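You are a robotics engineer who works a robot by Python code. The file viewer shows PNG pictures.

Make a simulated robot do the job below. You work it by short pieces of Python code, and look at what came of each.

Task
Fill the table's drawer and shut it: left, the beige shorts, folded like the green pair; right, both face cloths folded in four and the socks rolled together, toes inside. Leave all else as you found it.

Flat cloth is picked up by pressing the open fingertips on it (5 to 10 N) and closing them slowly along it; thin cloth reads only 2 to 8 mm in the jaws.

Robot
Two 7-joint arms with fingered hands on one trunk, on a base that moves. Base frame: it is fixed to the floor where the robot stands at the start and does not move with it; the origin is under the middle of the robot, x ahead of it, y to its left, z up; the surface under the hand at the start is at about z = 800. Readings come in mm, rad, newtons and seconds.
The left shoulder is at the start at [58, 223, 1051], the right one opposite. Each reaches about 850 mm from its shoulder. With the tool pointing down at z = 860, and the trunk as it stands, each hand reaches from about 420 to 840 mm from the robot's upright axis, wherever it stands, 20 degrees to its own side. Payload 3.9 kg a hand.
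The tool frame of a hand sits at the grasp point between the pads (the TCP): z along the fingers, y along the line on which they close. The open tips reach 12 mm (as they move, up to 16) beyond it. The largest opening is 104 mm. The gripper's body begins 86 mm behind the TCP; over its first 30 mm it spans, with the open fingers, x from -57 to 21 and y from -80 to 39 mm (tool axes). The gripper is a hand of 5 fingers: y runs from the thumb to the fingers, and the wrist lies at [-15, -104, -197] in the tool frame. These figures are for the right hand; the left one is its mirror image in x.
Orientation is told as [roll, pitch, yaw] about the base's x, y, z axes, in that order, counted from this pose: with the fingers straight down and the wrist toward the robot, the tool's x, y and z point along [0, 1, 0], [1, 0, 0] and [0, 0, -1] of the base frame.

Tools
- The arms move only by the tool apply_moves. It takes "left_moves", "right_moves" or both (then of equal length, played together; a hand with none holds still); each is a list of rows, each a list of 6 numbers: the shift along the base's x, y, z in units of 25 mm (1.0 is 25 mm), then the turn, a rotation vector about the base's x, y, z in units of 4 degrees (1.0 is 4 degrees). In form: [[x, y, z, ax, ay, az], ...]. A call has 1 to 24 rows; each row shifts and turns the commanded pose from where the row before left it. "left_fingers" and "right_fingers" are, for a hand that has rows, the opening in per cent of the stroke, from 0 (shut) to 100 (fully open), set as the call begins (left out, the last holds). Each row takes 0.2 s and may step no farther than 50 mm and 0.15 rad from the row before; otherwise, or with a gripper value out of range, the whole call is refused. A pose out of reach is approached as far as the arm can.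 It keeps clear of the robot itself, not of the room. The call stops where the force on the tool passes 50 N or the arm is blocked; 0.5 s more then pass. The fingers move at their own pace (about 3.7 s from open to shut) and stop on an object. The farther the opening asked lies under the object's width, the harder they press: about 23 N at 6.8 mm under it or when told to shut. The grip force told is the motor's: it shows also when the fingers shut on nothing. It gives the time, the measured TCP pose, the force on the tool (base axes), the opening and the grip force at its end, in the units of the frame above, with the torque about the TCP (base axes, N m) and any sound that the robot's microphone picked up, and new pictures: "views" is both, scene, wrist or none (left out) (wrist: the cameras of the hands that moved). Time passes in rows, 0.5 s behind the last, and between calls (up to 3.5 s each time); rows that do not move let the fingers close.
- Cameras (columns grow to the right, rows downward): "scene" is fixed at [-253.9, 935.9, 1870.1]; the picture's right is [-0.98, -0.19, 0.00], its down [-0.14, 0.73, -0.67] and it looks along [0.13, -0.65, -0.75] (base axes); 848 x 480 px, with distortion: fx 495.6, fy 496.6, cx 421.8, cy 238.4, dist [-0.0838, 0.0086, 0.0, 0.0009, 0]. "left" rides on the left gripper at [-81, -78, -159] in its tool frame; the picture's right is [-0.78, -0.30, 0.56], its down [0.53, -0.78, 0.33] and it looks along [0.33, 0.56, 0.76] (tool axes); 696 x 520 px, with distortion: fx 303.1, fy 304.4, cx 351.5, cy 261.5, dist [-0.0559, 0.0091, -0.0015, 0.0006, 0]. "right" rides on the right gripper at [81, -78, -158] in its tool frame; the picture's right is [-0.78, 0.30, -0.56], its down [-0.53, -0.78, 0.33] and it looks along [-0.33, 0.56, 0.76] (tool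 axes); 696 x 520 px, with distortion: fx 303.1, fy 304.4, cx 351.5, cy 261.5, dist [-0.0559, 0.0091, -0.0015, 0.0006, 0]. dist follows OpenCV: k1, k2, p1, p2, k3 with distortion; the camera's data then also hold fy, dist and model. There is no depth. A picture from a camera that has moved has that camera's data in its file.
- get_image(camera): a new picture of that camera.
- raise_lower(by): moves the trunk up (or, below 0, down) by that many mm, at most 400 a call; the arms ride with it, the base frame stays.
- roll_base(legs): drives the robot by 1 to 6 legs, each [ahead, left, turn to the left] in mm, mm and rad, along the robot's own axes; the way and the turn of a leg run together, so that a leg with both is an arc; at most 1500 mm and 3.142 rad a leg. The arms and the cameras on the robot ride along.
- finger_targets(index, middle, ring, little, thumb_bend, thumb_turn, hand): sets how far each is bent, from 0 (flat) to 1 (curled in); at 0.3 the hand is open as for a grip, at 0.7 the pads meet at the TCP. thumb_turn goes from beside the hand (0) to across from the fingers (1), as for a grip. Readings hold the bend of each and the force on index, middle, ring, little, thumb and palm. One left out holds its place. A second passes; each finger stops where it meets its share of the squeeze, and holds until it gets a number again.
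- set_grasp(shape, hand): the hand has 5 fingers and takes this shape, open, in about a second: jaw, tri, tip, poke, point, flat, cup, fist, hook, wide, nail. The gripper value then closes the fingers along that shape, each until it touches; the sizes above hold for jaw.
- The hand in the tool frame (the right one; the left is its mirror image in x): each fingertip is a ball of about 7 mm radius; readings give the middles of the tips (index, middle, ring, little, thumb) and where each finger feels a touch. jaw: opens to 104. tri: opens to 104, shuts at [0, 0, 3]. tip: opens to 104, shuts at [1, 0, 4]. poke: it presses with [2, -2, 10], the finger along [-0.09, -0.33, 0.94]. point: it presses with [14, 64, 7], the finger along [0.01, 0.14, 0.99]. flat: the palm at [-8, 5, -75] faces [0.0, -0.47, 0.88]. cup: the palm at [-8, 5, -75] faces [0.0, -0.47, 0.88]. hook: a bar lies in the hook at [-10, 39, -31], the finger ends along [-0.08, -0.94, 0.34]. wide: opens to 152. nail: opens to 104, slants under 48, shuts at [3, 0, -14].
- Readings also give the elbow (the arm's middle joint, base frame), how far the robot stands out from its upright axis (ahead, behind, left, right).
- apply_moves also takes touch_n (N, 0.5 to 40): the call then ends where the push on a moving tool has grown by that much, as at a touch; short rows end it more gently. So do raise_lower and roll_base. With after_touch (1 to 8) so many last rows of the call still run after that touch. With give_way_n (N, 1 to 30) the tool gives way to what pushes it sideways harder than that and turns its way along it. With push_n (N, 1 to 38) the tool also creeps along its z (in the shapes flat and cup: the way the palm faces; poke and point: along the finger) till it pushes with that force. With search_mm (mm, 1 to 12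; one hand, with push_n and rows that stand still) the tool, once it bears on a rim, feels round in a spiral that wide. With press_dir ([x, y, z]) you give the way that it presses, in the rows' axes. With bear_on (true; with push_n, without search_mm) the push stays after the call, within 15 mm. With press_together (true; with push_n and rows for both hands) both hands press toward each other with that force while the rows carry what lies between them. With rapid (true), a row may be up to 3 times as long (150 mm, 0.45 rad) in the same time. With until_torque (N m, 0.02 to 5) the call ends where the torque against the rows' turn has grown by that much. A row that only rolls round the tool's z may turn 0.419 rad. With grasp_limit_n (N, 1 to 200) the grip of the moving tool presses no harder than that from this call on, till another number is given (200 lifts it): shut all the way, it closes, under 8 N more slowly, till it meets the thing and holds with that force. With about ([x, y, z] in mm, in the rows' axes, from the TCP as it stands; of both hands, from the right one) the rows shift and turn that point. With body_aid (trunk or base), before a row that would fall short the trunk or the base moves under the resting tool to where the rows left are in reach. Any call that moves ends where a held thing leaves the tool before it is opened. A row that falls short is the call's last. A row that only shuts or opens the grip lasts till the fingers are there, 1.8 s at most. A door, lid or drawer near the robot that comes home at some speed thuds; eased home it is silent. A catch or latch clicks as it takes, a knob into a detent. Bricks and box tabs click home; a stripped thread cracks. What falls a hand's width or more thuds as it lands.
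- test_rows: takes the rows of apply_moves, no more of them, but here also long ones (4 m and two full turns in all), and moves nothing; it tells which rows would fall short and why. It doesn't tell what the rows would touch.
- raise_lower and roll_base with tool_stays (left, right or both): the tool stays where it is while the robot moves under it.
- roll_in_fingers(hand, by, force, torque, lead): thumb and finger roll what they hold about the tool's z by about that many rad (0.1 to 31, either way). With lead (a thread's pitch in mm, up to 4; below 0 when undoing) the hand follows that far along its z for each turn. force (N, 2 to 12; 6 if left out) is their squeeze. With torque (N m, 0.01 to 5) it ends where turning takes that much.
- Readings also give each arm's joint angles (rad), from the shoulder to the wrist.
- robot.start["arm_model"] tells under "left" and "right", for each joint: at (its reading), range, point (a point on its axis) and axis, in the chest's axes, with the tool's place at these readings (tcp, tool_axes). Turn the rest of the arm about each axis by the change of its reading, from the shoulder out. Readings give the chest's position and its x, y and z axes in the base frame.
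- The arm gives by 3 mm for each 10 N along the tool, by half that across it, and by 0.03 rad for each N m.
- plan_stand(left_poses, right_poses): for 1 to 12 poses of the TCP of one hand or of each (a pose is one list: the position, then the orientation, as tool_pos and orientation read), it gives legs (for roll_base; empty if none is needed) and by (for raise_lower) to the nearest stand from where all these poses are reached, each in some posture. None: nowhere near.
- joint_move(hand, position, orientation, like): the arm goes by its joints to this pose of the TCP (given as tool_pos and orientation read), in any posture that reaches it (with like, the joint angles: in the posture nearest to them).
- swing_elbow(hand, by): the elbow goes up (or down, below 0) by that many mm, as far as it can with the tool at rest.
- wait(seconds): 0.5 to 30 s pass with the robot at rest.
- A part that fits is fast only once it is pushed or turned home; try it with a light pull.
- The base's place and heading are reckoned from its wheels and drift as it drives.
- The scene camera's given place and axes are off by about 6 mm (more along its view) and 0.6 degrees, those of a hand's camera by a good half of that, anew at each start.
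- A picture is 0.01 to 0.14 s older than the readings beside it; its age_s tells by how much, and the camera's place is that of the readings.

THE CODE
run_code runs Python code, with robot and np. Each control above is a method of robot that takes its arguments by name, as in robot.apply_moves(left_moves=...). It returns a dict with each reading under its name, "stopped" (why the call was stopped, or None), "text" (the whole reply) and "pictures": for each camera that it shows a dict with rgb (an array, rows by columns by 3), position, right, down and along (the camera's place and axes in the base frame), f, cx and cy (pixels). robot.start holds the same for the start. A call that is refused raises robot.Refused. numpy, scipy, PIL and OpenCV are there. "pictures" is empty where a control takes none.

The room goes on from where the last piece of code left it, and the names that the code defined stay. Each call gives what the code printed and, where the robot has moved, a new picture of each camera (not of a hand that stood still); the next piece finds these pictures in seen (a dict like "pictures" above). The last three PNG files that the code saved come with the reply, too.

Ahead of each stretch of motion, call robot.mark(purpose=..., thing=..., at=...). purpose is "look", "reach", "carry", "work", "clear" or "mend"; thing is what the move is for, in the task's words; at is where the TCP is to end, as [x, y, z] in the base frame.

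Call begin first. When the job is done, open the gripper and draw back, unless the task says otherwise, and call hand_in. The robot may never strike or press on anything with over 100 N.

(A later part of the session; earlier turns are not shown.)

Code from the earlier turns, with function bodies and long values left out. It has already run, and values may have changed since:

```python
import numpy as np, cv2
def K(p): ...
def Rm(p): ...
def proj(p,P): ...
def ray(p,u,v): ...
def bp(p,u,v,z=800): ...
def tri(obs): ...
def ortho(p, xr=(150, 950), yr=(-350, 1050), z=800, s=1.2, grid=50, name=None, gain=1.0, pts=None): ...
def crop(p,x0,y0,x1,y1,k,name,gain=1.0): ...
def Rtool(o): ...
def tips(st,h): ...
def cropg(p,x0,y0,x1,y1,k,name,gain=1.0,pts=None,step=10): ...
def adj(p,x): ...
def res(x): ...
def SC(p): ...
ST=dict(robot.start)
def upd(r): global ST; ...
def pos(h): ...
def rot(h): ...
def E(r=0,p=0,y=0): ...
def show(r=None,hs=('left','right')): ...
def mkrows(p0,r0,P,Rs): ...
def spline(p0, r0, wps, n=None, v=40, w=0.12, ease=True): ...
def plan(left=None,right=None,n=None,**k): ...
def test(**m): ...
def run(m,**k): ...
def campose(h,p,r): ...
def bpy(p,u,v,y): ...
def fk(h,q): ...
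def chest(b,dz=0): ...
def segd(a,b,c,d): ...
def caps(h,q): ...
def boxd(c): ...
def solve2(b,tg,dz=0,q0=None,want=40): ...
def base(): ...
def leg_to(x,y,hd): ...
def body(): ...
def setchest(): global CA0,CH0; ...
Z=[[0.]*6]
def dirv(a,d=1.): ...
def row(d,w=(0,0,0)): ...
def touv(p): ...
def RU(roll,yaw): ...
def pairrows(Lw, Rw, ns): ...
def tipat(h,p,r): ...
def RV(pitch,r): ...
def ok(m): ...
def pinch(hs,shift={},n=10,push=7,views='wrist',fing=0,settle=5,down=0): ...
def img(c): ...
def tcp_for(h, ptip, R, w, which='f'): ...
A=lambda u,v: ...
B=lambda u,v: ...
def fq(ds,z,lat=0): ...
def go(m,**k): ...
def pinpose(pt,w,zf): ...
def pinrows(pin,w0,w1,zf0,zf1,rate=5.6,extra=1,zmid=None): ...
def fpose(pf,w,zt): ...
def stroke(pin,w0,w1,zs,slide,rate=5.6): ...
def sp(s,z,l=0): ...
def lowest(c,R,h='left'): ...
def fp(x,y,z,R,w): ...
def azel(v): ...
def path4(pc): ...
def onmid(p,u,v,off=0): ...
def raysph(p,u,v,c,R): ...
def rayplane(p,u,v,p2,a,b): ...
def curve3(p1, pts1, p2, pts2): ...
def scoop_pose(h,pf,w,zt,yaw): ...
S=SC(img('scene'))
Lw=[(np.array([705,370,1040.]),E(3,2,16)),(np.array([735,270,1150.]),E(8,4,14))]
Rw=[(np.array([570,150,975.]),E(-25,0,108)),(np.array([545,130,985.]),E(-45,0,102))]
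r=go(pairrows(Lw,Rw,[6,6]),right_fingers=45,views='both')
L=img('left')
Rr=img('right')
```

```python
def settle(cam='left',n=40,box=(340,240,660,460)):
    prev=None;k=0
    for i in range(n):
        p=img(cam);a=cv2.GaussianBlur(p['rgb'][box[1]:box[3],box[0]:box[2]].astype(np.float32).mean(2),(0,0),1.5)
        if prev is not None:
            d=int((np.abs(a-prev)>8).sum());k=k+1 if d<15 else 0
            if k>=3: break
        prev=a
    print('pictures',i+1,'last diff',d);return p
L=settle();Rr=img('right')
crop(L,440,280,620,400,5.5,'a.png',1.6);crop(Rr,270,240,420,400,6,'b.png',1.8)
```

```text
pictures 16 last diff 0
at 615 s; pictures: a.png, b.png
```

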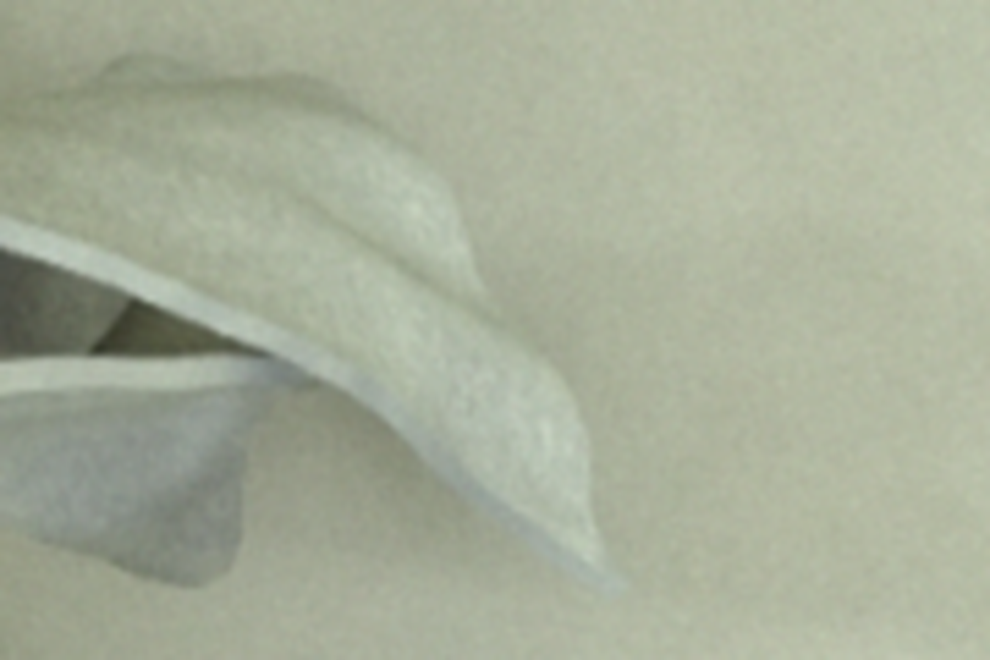

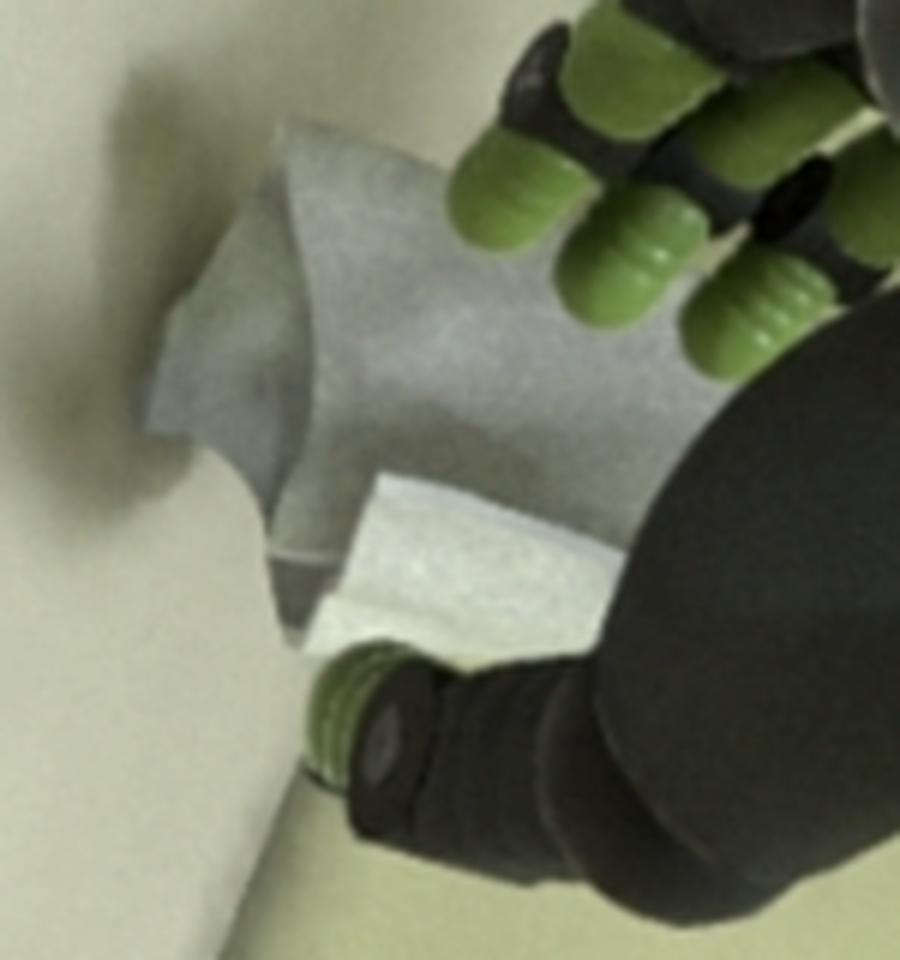

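```python
C3,e=tri([(L,552.4,386.9),(Rr,333.7,319.2)]);print('C',C3.round(),e,np.linalg.norm(C3-pos('left')))
f=lambda P:[(440+x/5.5,280+y/5.5) for x,y in P];g=lambda P:[(270+x/6,240+y/6) for x,y in P]
pl=f([(618,588),(540,540),(460,470),(380,400),(300,345),(150,290),(0,230)])
for o in curve3(Rr,g([(440,487),(500,505),(560,530),(615,552)]),L,pl): print('up',o)
pl=f([(618,588),(597,540),(590,460),(570,390),(500,320),(465,230),(420,160),(300,80)])
for o in curve3(Rr,g([(368,510),(352,555),(335,595),(305,650)]),L,pl): print('low',o)
print('B',raysph(Rr,315.8,332,pos('left'),262))
print('Bfold',tri([(L,440+200/5.5,280+585/5.5),(Rr,270+285/6,240+125/6)]))
```

```text
C [660. 208. 928.] [1.196750492870835, 1.1967504928707928] 241.84418016674175
up (array([712., 248., 920.]), 0.0)
up (array([715., 249., 933.]), 0.0)
up (array([715., 246., 948.]), 0.0)
up (array([715., 243., 961.]), 0.0)
low (array([669., 208., 924.]), 0.0)
low (array([681., 205., 920.]), 0.0)
low (array([699., 207., 914.]), 0.0)
low (array([758., 227., 888.]), 0.0)
B ([array([637., 173., 926.]), array([703., 216., 895.])], 1757)
Bfold (array([667.70017138, 306.13019251, 863.37046755]), [1.5120378077639027, 1.5120378077638834])
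at 615 s; pictures: none, as the robot has not moved
```

```python
Rg=E(-66,0,90);zt=Rtool(Rg.as_euler('xyz'))[:,2];pg=np.array([676,206,936.])
robot.mark(purpose='reach',thing='white face cloth',at=[float(a) for a in pg])
r=go(pairrows(None,[(pg-75*zt+[0,-8,0],E(-62,0,92)),(pg-38*zt,Rg)],[6,3]),right_fingers=34,views='wrist');show(r,['right'])
L=img('left');Rr=img('right')
crop(L,440,240,696,460,4,'a.png',1.6);crop(Rr,240,220,420,400,5.5,'b.png',1.8)
tp=tips(ST,'right');print(tp.round());print(proj(L,tp).round(),proj(Rr,np.array([C3])).round())
```

```text
right pos [642.0, 207.3, 950.9] ori [-66.3  -0.3  89.7] F [-0.7, 0.8, 0.0] w 35.3 g 0.0 ff [0.1, 0.0, 0.1, 0.0, 0.0, 0.0] elb [450.0, -186.0, 955.0]
[[643. 234. 944.]
 [650. 232. 960.]
 [653. 234. 976.]
 [647. 235. 995.]
 [645. 183. 950.]]
[[528. 411.]
 [524. 406.]
 [517. 406.]
 [514. 418.]
 [586. 404.]] [[313. 314.]]
at 617 s; pictures: scene, right, a.png, b.png
```

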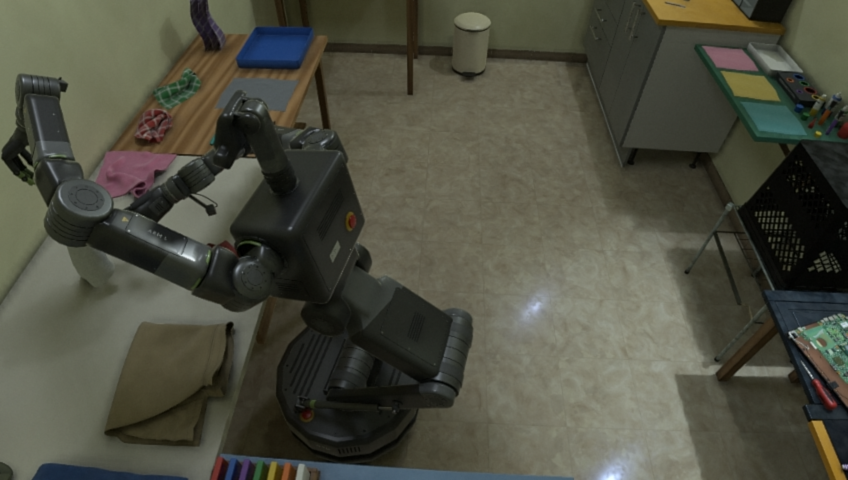

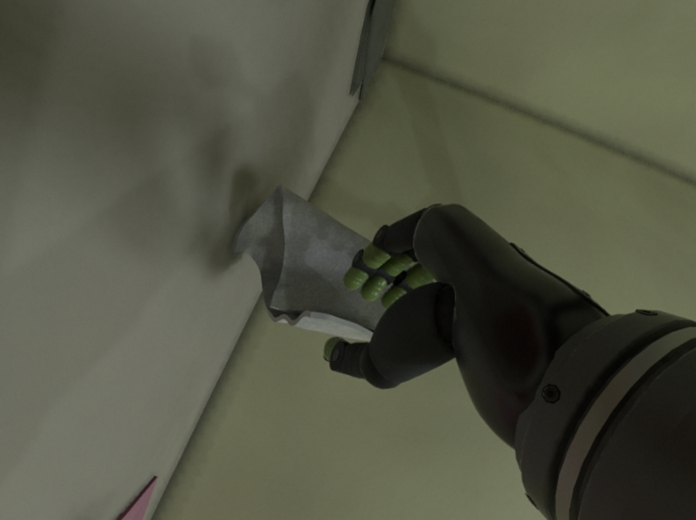

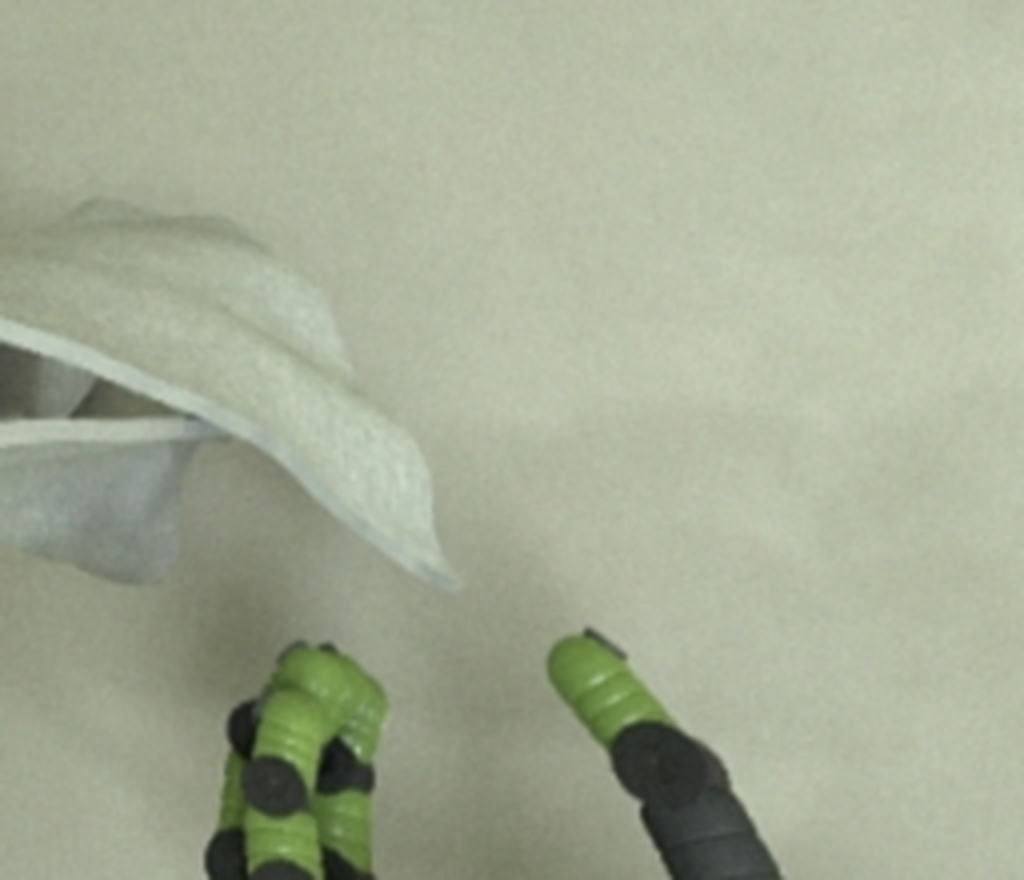

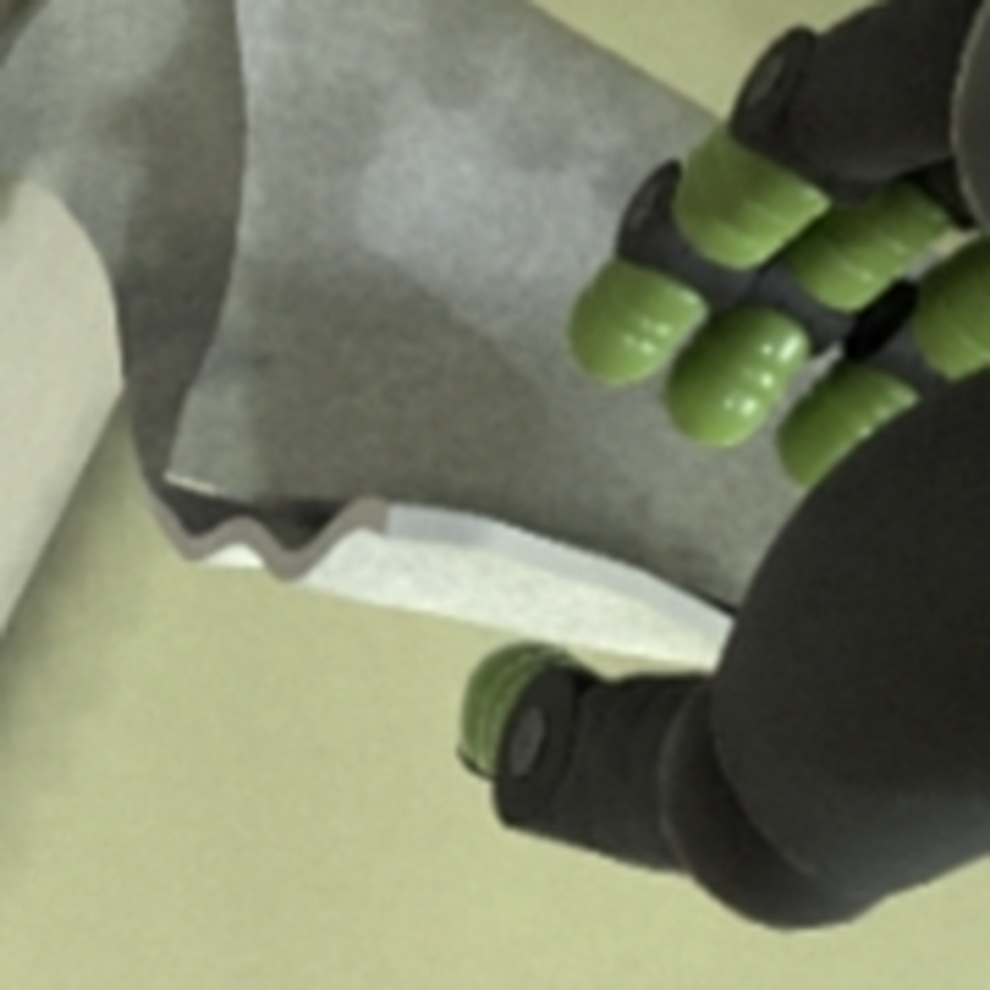

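```python
pg=np.array([681,208,939.])
r=go(pairrows(None,[(pg,Rg)],[4]));
r=upd(robot.apply_moves(right_moves=Z*8,right_fingers=0,views='wrist'));show(r,['right'])
L=img('left');Rr=img('right')
crop(L,440,240,696,460,4,'a.png',1.6);crop(Rr,240,220,420,400,5.5,'b.png',1.8)
```

```text
right pos [680.5, 208.2, 938.8] ori [-66.2   0.3  90.2] F [-0.5, 0.8, 0.6] w 0.0 g 23.0 ff [0.0, 0.0, 0.0, 0.0, 0.0, 0.1] elb [451.0, -184.0, 954.0]
at 621 s; pictures: scene, right, a.png, b.png
```

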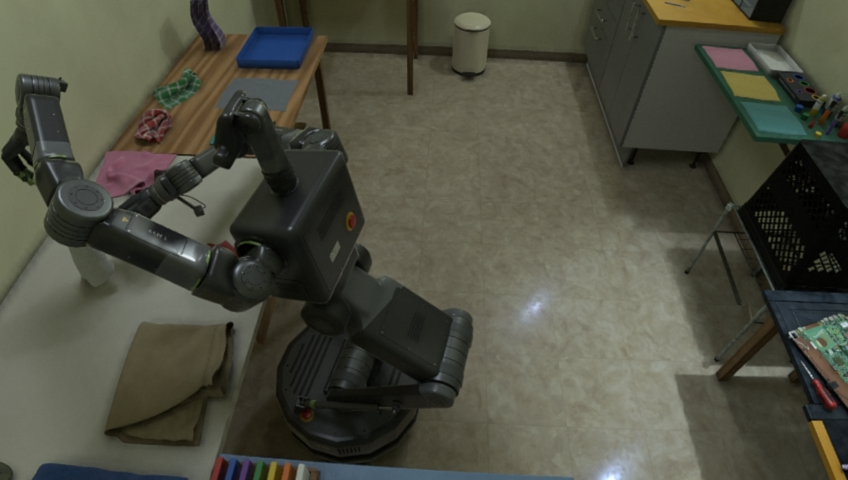

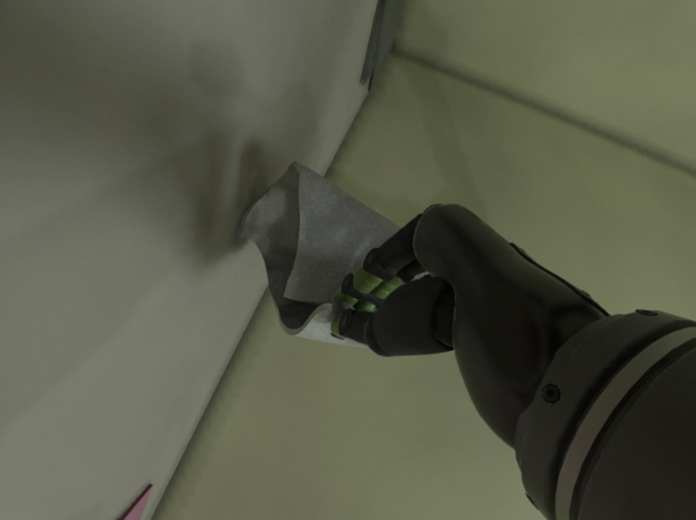

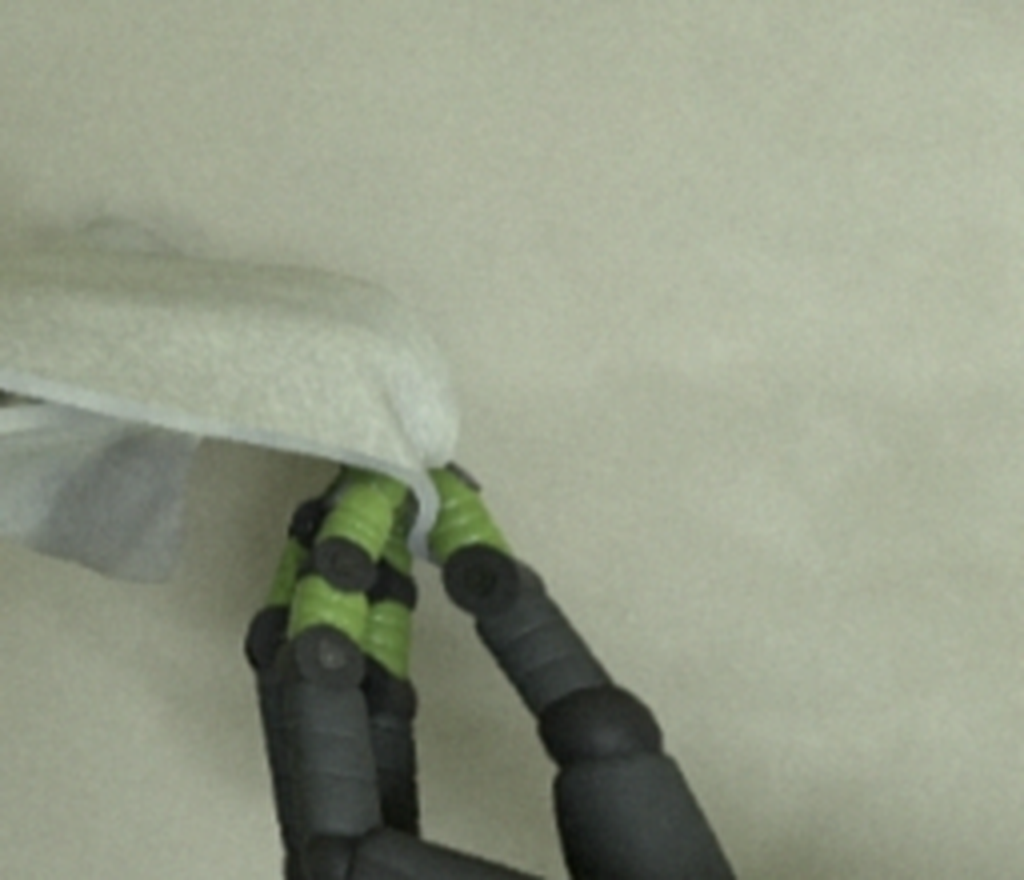

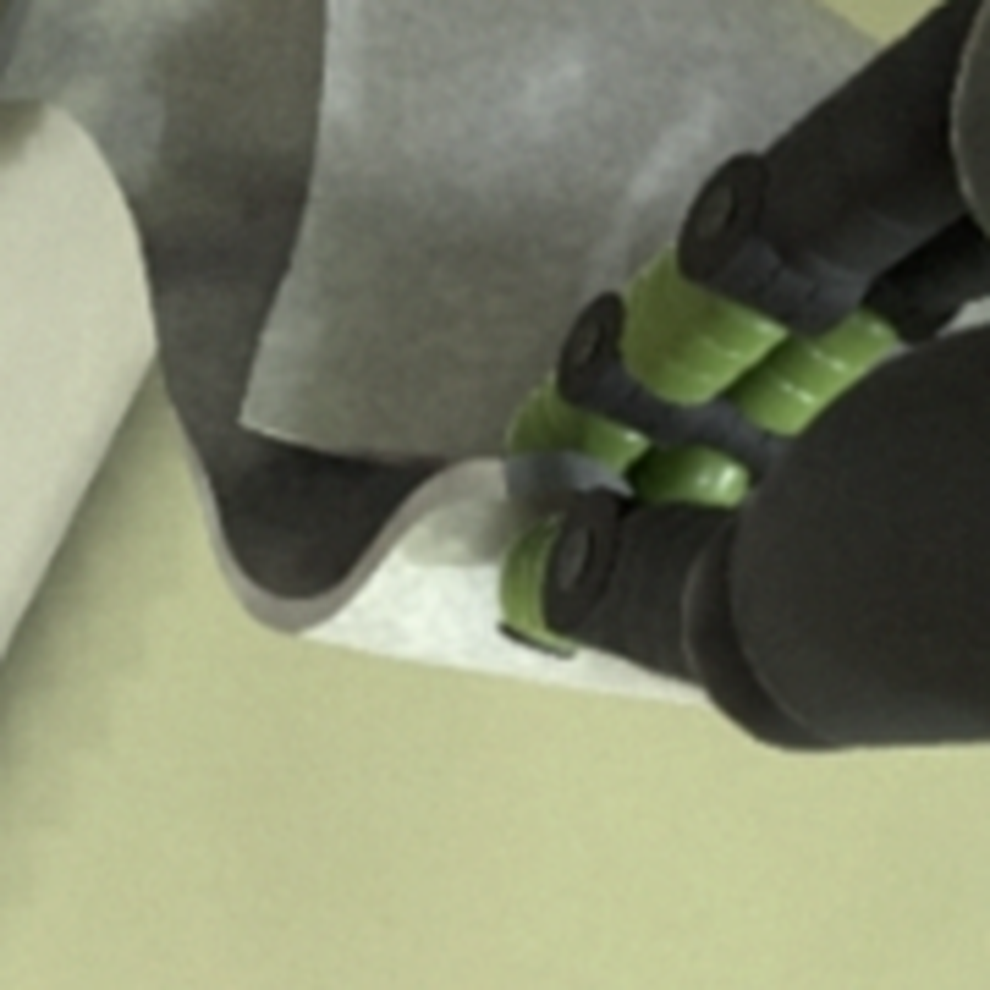

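```python
robot.mark(purpose='work',thing='white face cloth',at=[668,162,1100])
A0=pos('left');C0=pos('right');print(np.linalg.norm(A0-C0))
Lw=[];Rw=[]
for t,Am,el,az,RL,RR in [(0,(722,305,1165),52,70,E(6,0,10),E(-56,0,100)),(0,(705,350,1145),25,82,E(3,-5,4),E(-42,0,116)),(0,(685,375,1100),0,87,E(0,-10,0),E(-30,0,128))]:
    Am=np.array(Am,float);d=np.array([np.cos(np.radians(el))*np.cos(np.radians(az)),np.cos(np.radians(el))*np.sin(np.radians(az)),np.sin(np.radians(el))])
    Lw.append((Am,RL));Rw.append((Am-d*(216 if el>40 else 210),RR));print(Rw[-1][0].round())
r=go(pairrows(Lw,Rw,[5,5,5]),views='both');show(r)
S=SC(img('scene'));crop(S,20,100,260,320,4,'a.png',1.4)
```

```text
226.2984091857475
[677. 180. 995.]
[ 679.  162. 1056.]
[ 674.  165. 1100.]
left pos [684.9, 375.3, 1100.0] ori [ 0.2 -9.9  0. ] F [0.7, -2.6, 0.9] w 0.0 g 23.0 ff [0.0, 0.0, 0.0, 0.0, 0.0, 0.0] elb [381.0, 631.0, 1200.0]
right pos [674.4, 167.0, 1100.3] ori [-2.99e+01 -1.00e-01  1.28e+02] F [-0.2, 3.9, -1.0] w 0.0 g 22.9 ff [0.0, 0.0, 0.1, 0.0, 0.1, 0.0] elb [474.0, -132.0, 1114.0]
at 625 s; pictures: scene, right, left, a.png
```

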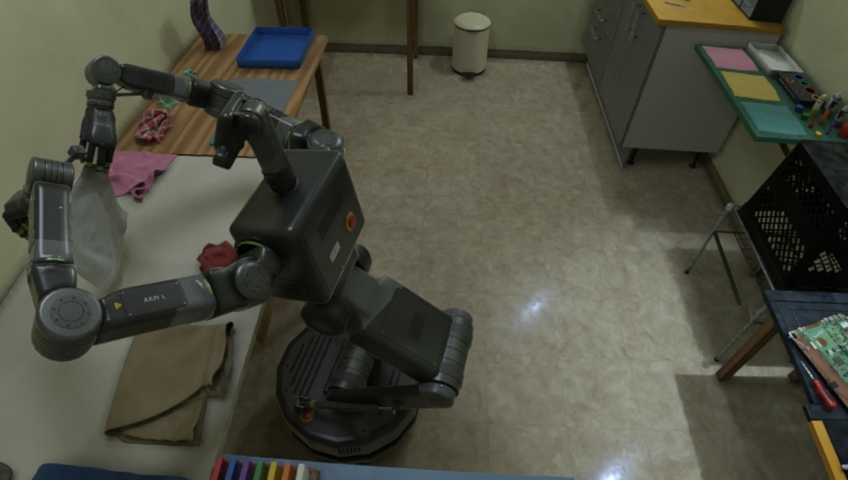

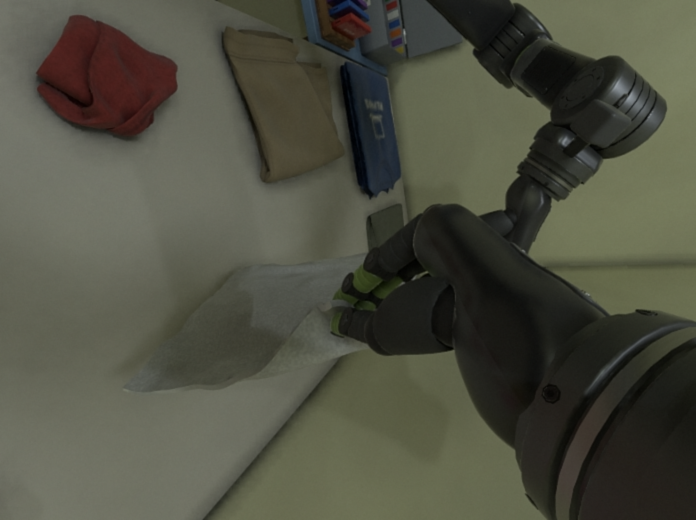

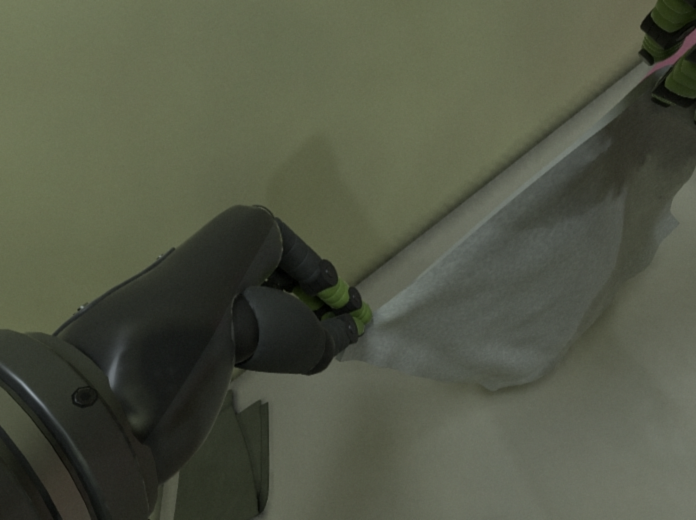

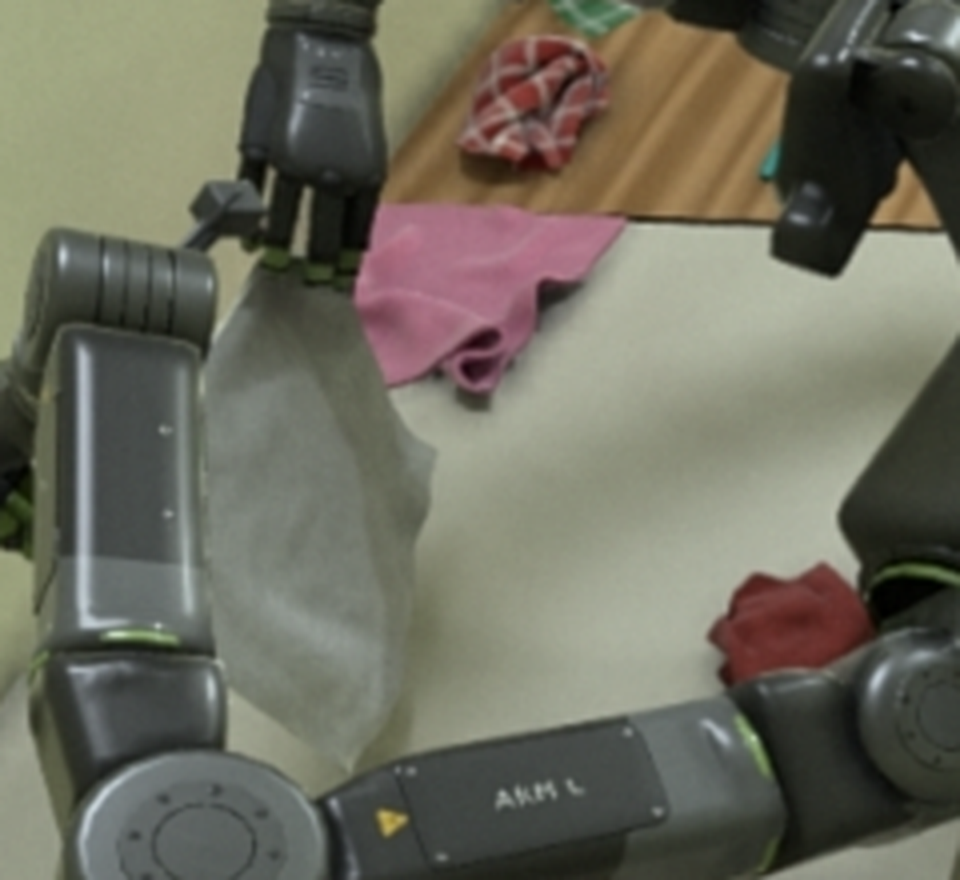

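```python
r=go(pairrows([(pos('left')+[0,-3,0],None)],[(pos('right')+[0,3,0],None)],[2]));show(r)
L=settle(box=(380,150,696,420));Rr=img('right');S=SC(img('scene'))
crop(L,330,40,696,420,2.6,'a.png',1.7);crop(Rr,100,230,400,420,3.3,'b.png',1.7);crop(S,50,150,170,310,6,'c.png',1.5)
```

```text
left pos [684.6, 372.6, 1099.5] ori [ 0.1 -9.9  0. ] F [0.5, -1.7, 0.7] w 0.0 g 23.2 ff [0.0, 0.0, 0.0, 0.0, 0.0, 0.0] elb [382.0, 630.0, 1201.0]
right pos [674.4, 169.2, 1100.5] ori [-2.970e+01 -1.000e-01  1.282e+02] F [-0.6, 3.0, -0.4] w 0.0 g 22.7 ff [0.0, 0.1, 0.1, 0.1, 0.1, 0.0] elb [475.0, -129.0, 1114.0]
pictures 14 last diff 0
at 629 s; pictures: scene, a.png, b.png, c.png
```

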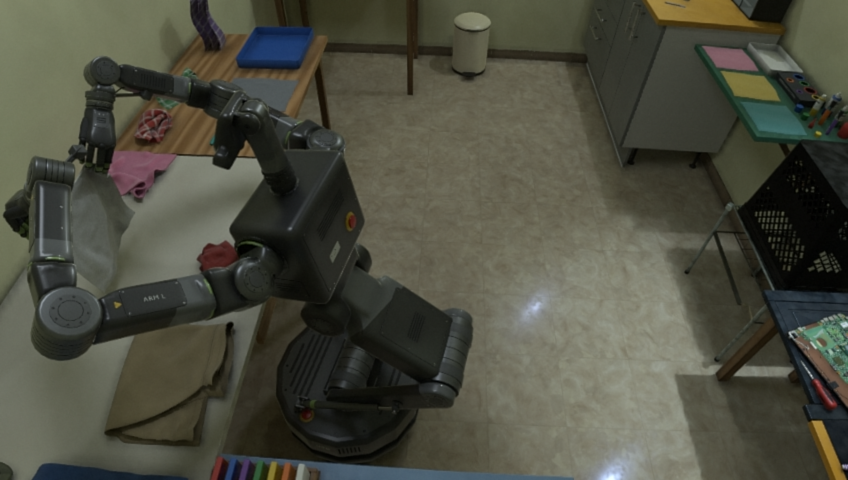

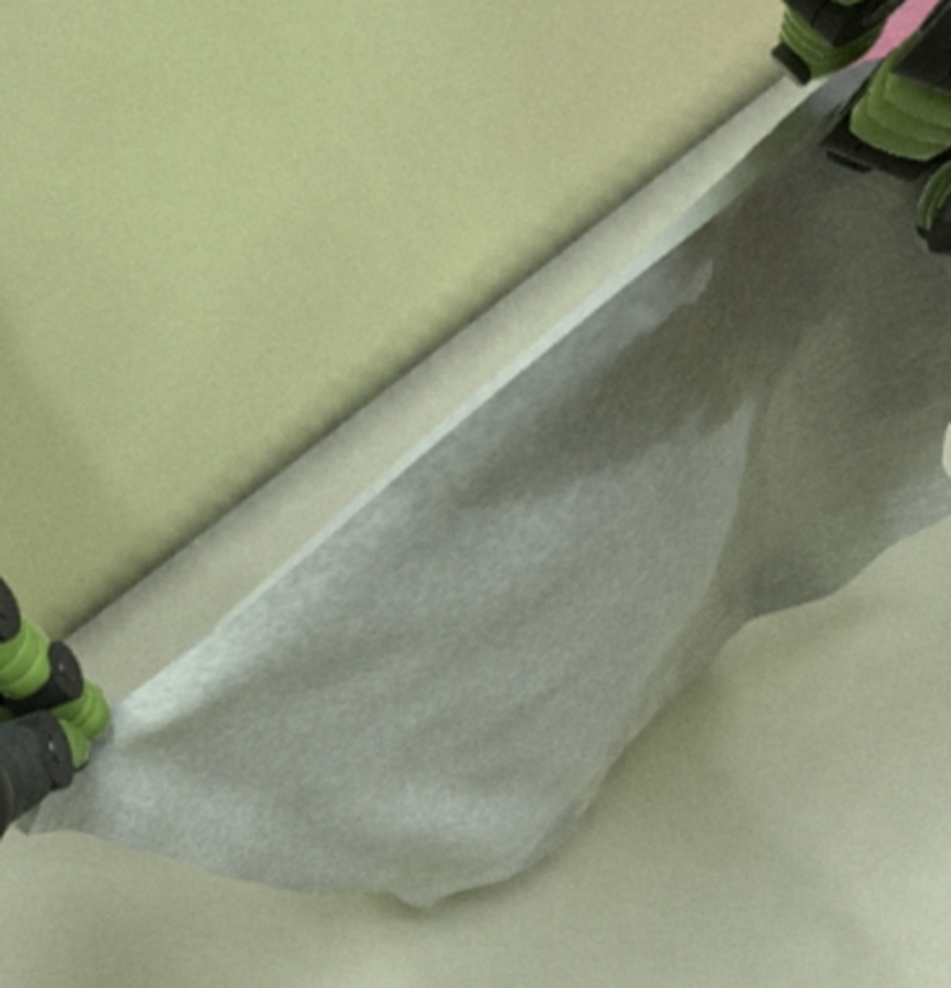

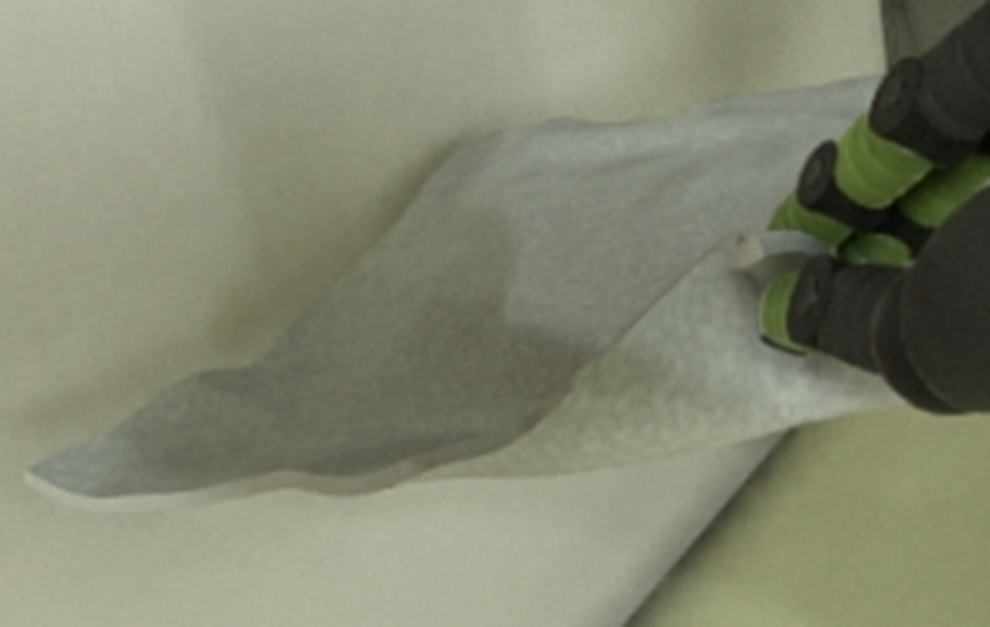

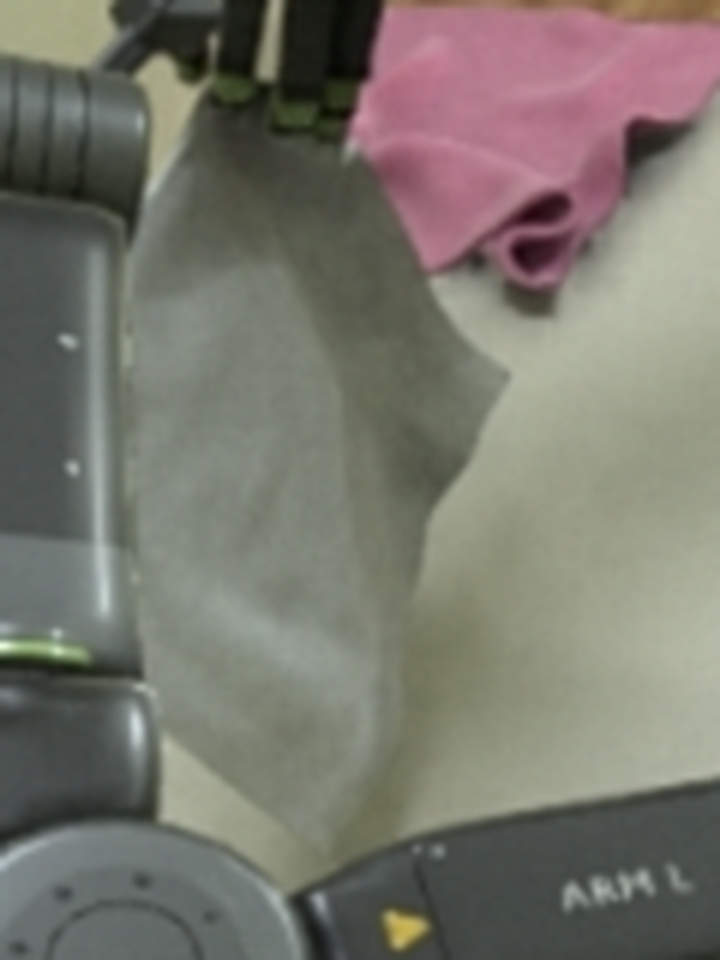

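```python
D3=tri([(Rr,100+28/3.3,230+474/3.3),(S,50+510/6,150+376/6)]);print('D',D3)
B3=tri([(L,330+425/2.6,40+905/2.6),(S,50+330/6,150+852/6)]);print('B',B3)
print('B2',tri([(L,330+425/2.6,40+905/2.6),(Rr,100+555/3.3,230+118/3.3)]))
print('mid',tri([(L,330+750/2.6,40+620/2.6),(Rr,100+250/3.3,230+368/3.3)]))
print('A tip',tri([(L,330+25/2.6,40+830/2.6),(Rr,366,252)]))
```

```text
D (array([730.78356389, 115.71465236, 858.40346652]), [0.9777570565269893, 0.9777570565272138])
B (array([687.17782516, 363.94305425, 816.72981894]), [1.6091397782160306, 1.6091397782159815])
B2 (array([681.18165275, 358.34790423, 844.03520189]), [1.98265882540905, 1.9826588254089594])
mid (array([725.9297765 , 183.68948091, 857.58319981]), [2.9795820024641473, 2.9795820024640425])
A tip (array([703.23903286, 454.71763081, 986.59548454]), [23.25763076234062, 23.25763076234062])
at 629 s; pictures: none, as the robot has not moved
```

```python
def pairpose(c,ang,sp,dz=0):
    d=dirv(ang,sp/2);c=np.array(c,float);return c+d+[0,0,dz/2],c-d-[0,0,dz/2]
Lw=[];Rw=[]
for c,ang,sp,RL,RR in [((678,250,1102),62,204,E(0,-14,-27),E(-24,0,120)),((672,225,1104),36,211,E(0,-18,-54),E(-14,0,110)),((668,208,1105),10,219,E(0,-20,-80),E(-3,0,100))]:
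    a,b=pairpose(c,ang,sp);Lw.append((a,RL));Rw.append((b,RR));print(a.round(),b.round())
m1=pairrows(Lw,Rw,[4,4,4])
L2=list(Lw);R2=list(Rw)
for c,ang,sp,RL,RR in [((644,345,930),10,219,E(0,-10,-80),E(0,0,100)),((660,270,880),10,219,E(0,-4,-80),E(0,0,100)),((668,210,822),10,219,E(0,0,-80),E(0,0,100))]:
    a,b=pairpose(c,ang,sp);L2.append((a,RL));R2.append((b,RR))
print(robot.test_rows(**pairrows(L2,R2,[4,4,4,5,3,3]))['text'][:700])
```

```text
[ 726.  340. 1102.] [ 630.  160. 1102.]
[ 757.  287. 1104.] [ 587.  163. 1104.]
[ 776.  227. 1105.] [ 560.  189. 1105.]
every row is in reach
left fingertips at the last pose, as now bent (base frame): [[771.0, 226.0, 819.0], [787.0, 231.0, 820.0], [804.0, 234.0, 823.0], [819.0, 235.0, 835.0], [777.0, 231.0, 822.0]]
right fingertips at the last pose, as now bent (base frame): [[552.0, 195.0, 817.0], [568.0, 195.0, 816.0], [587.0, 194.0, 821.0], [601.0, 199.0, 834.0], [560.0, 182.0, 818.0]]
at 629 s; pictures: scene
```

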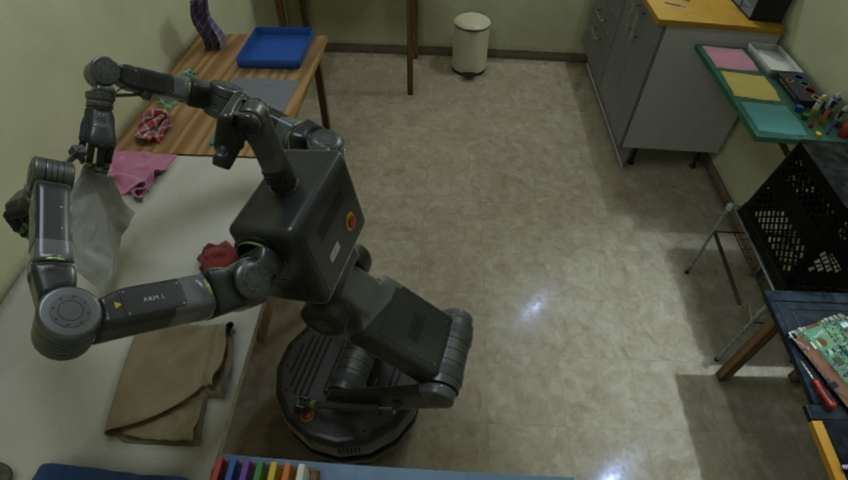

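```python
robot.mark(purpose='work',thing='white face cloth',at=[560,189,1105])
r=go(pairrows(Lw,Rw,[5,5,6]),views='both');show(r)
L=settle(box=(380,150,696,500));Rr=img('right');S=SC(img('scene'))
crop(L,330,40,696,520,2,'a.png',1.7);crop(Rr,100,100,460,460,2.8,'b.png',1.7);crop(S,20,130,220,330,5,'c.png',1.5)
```

```text
left pos [776.3, 226.9, 1105.7] ori [  0.  -20.2 -80. ] F [-0.6, 0.3, 0.4] w 0.0 g 22.6 ff [0.0, 0.0, 0.0, 0.0, 0.1, 0.0] elb [506.0, 507.0, 1134.0]
right pos [560.3, 187.8, 1104.7] ori [-3.2  0.3 99.9] F [0.6, 0.5, -0.4] w 0.0 g 23.0 ff [0.0, 0.0, 0.0, 0.1, 0.0, 0.0] elb [457.0, -147.0, 1153.0]
pictures 19 last diff 0
at 635 s; pictures: scene, right, left, a.png, b.png, c.png
```

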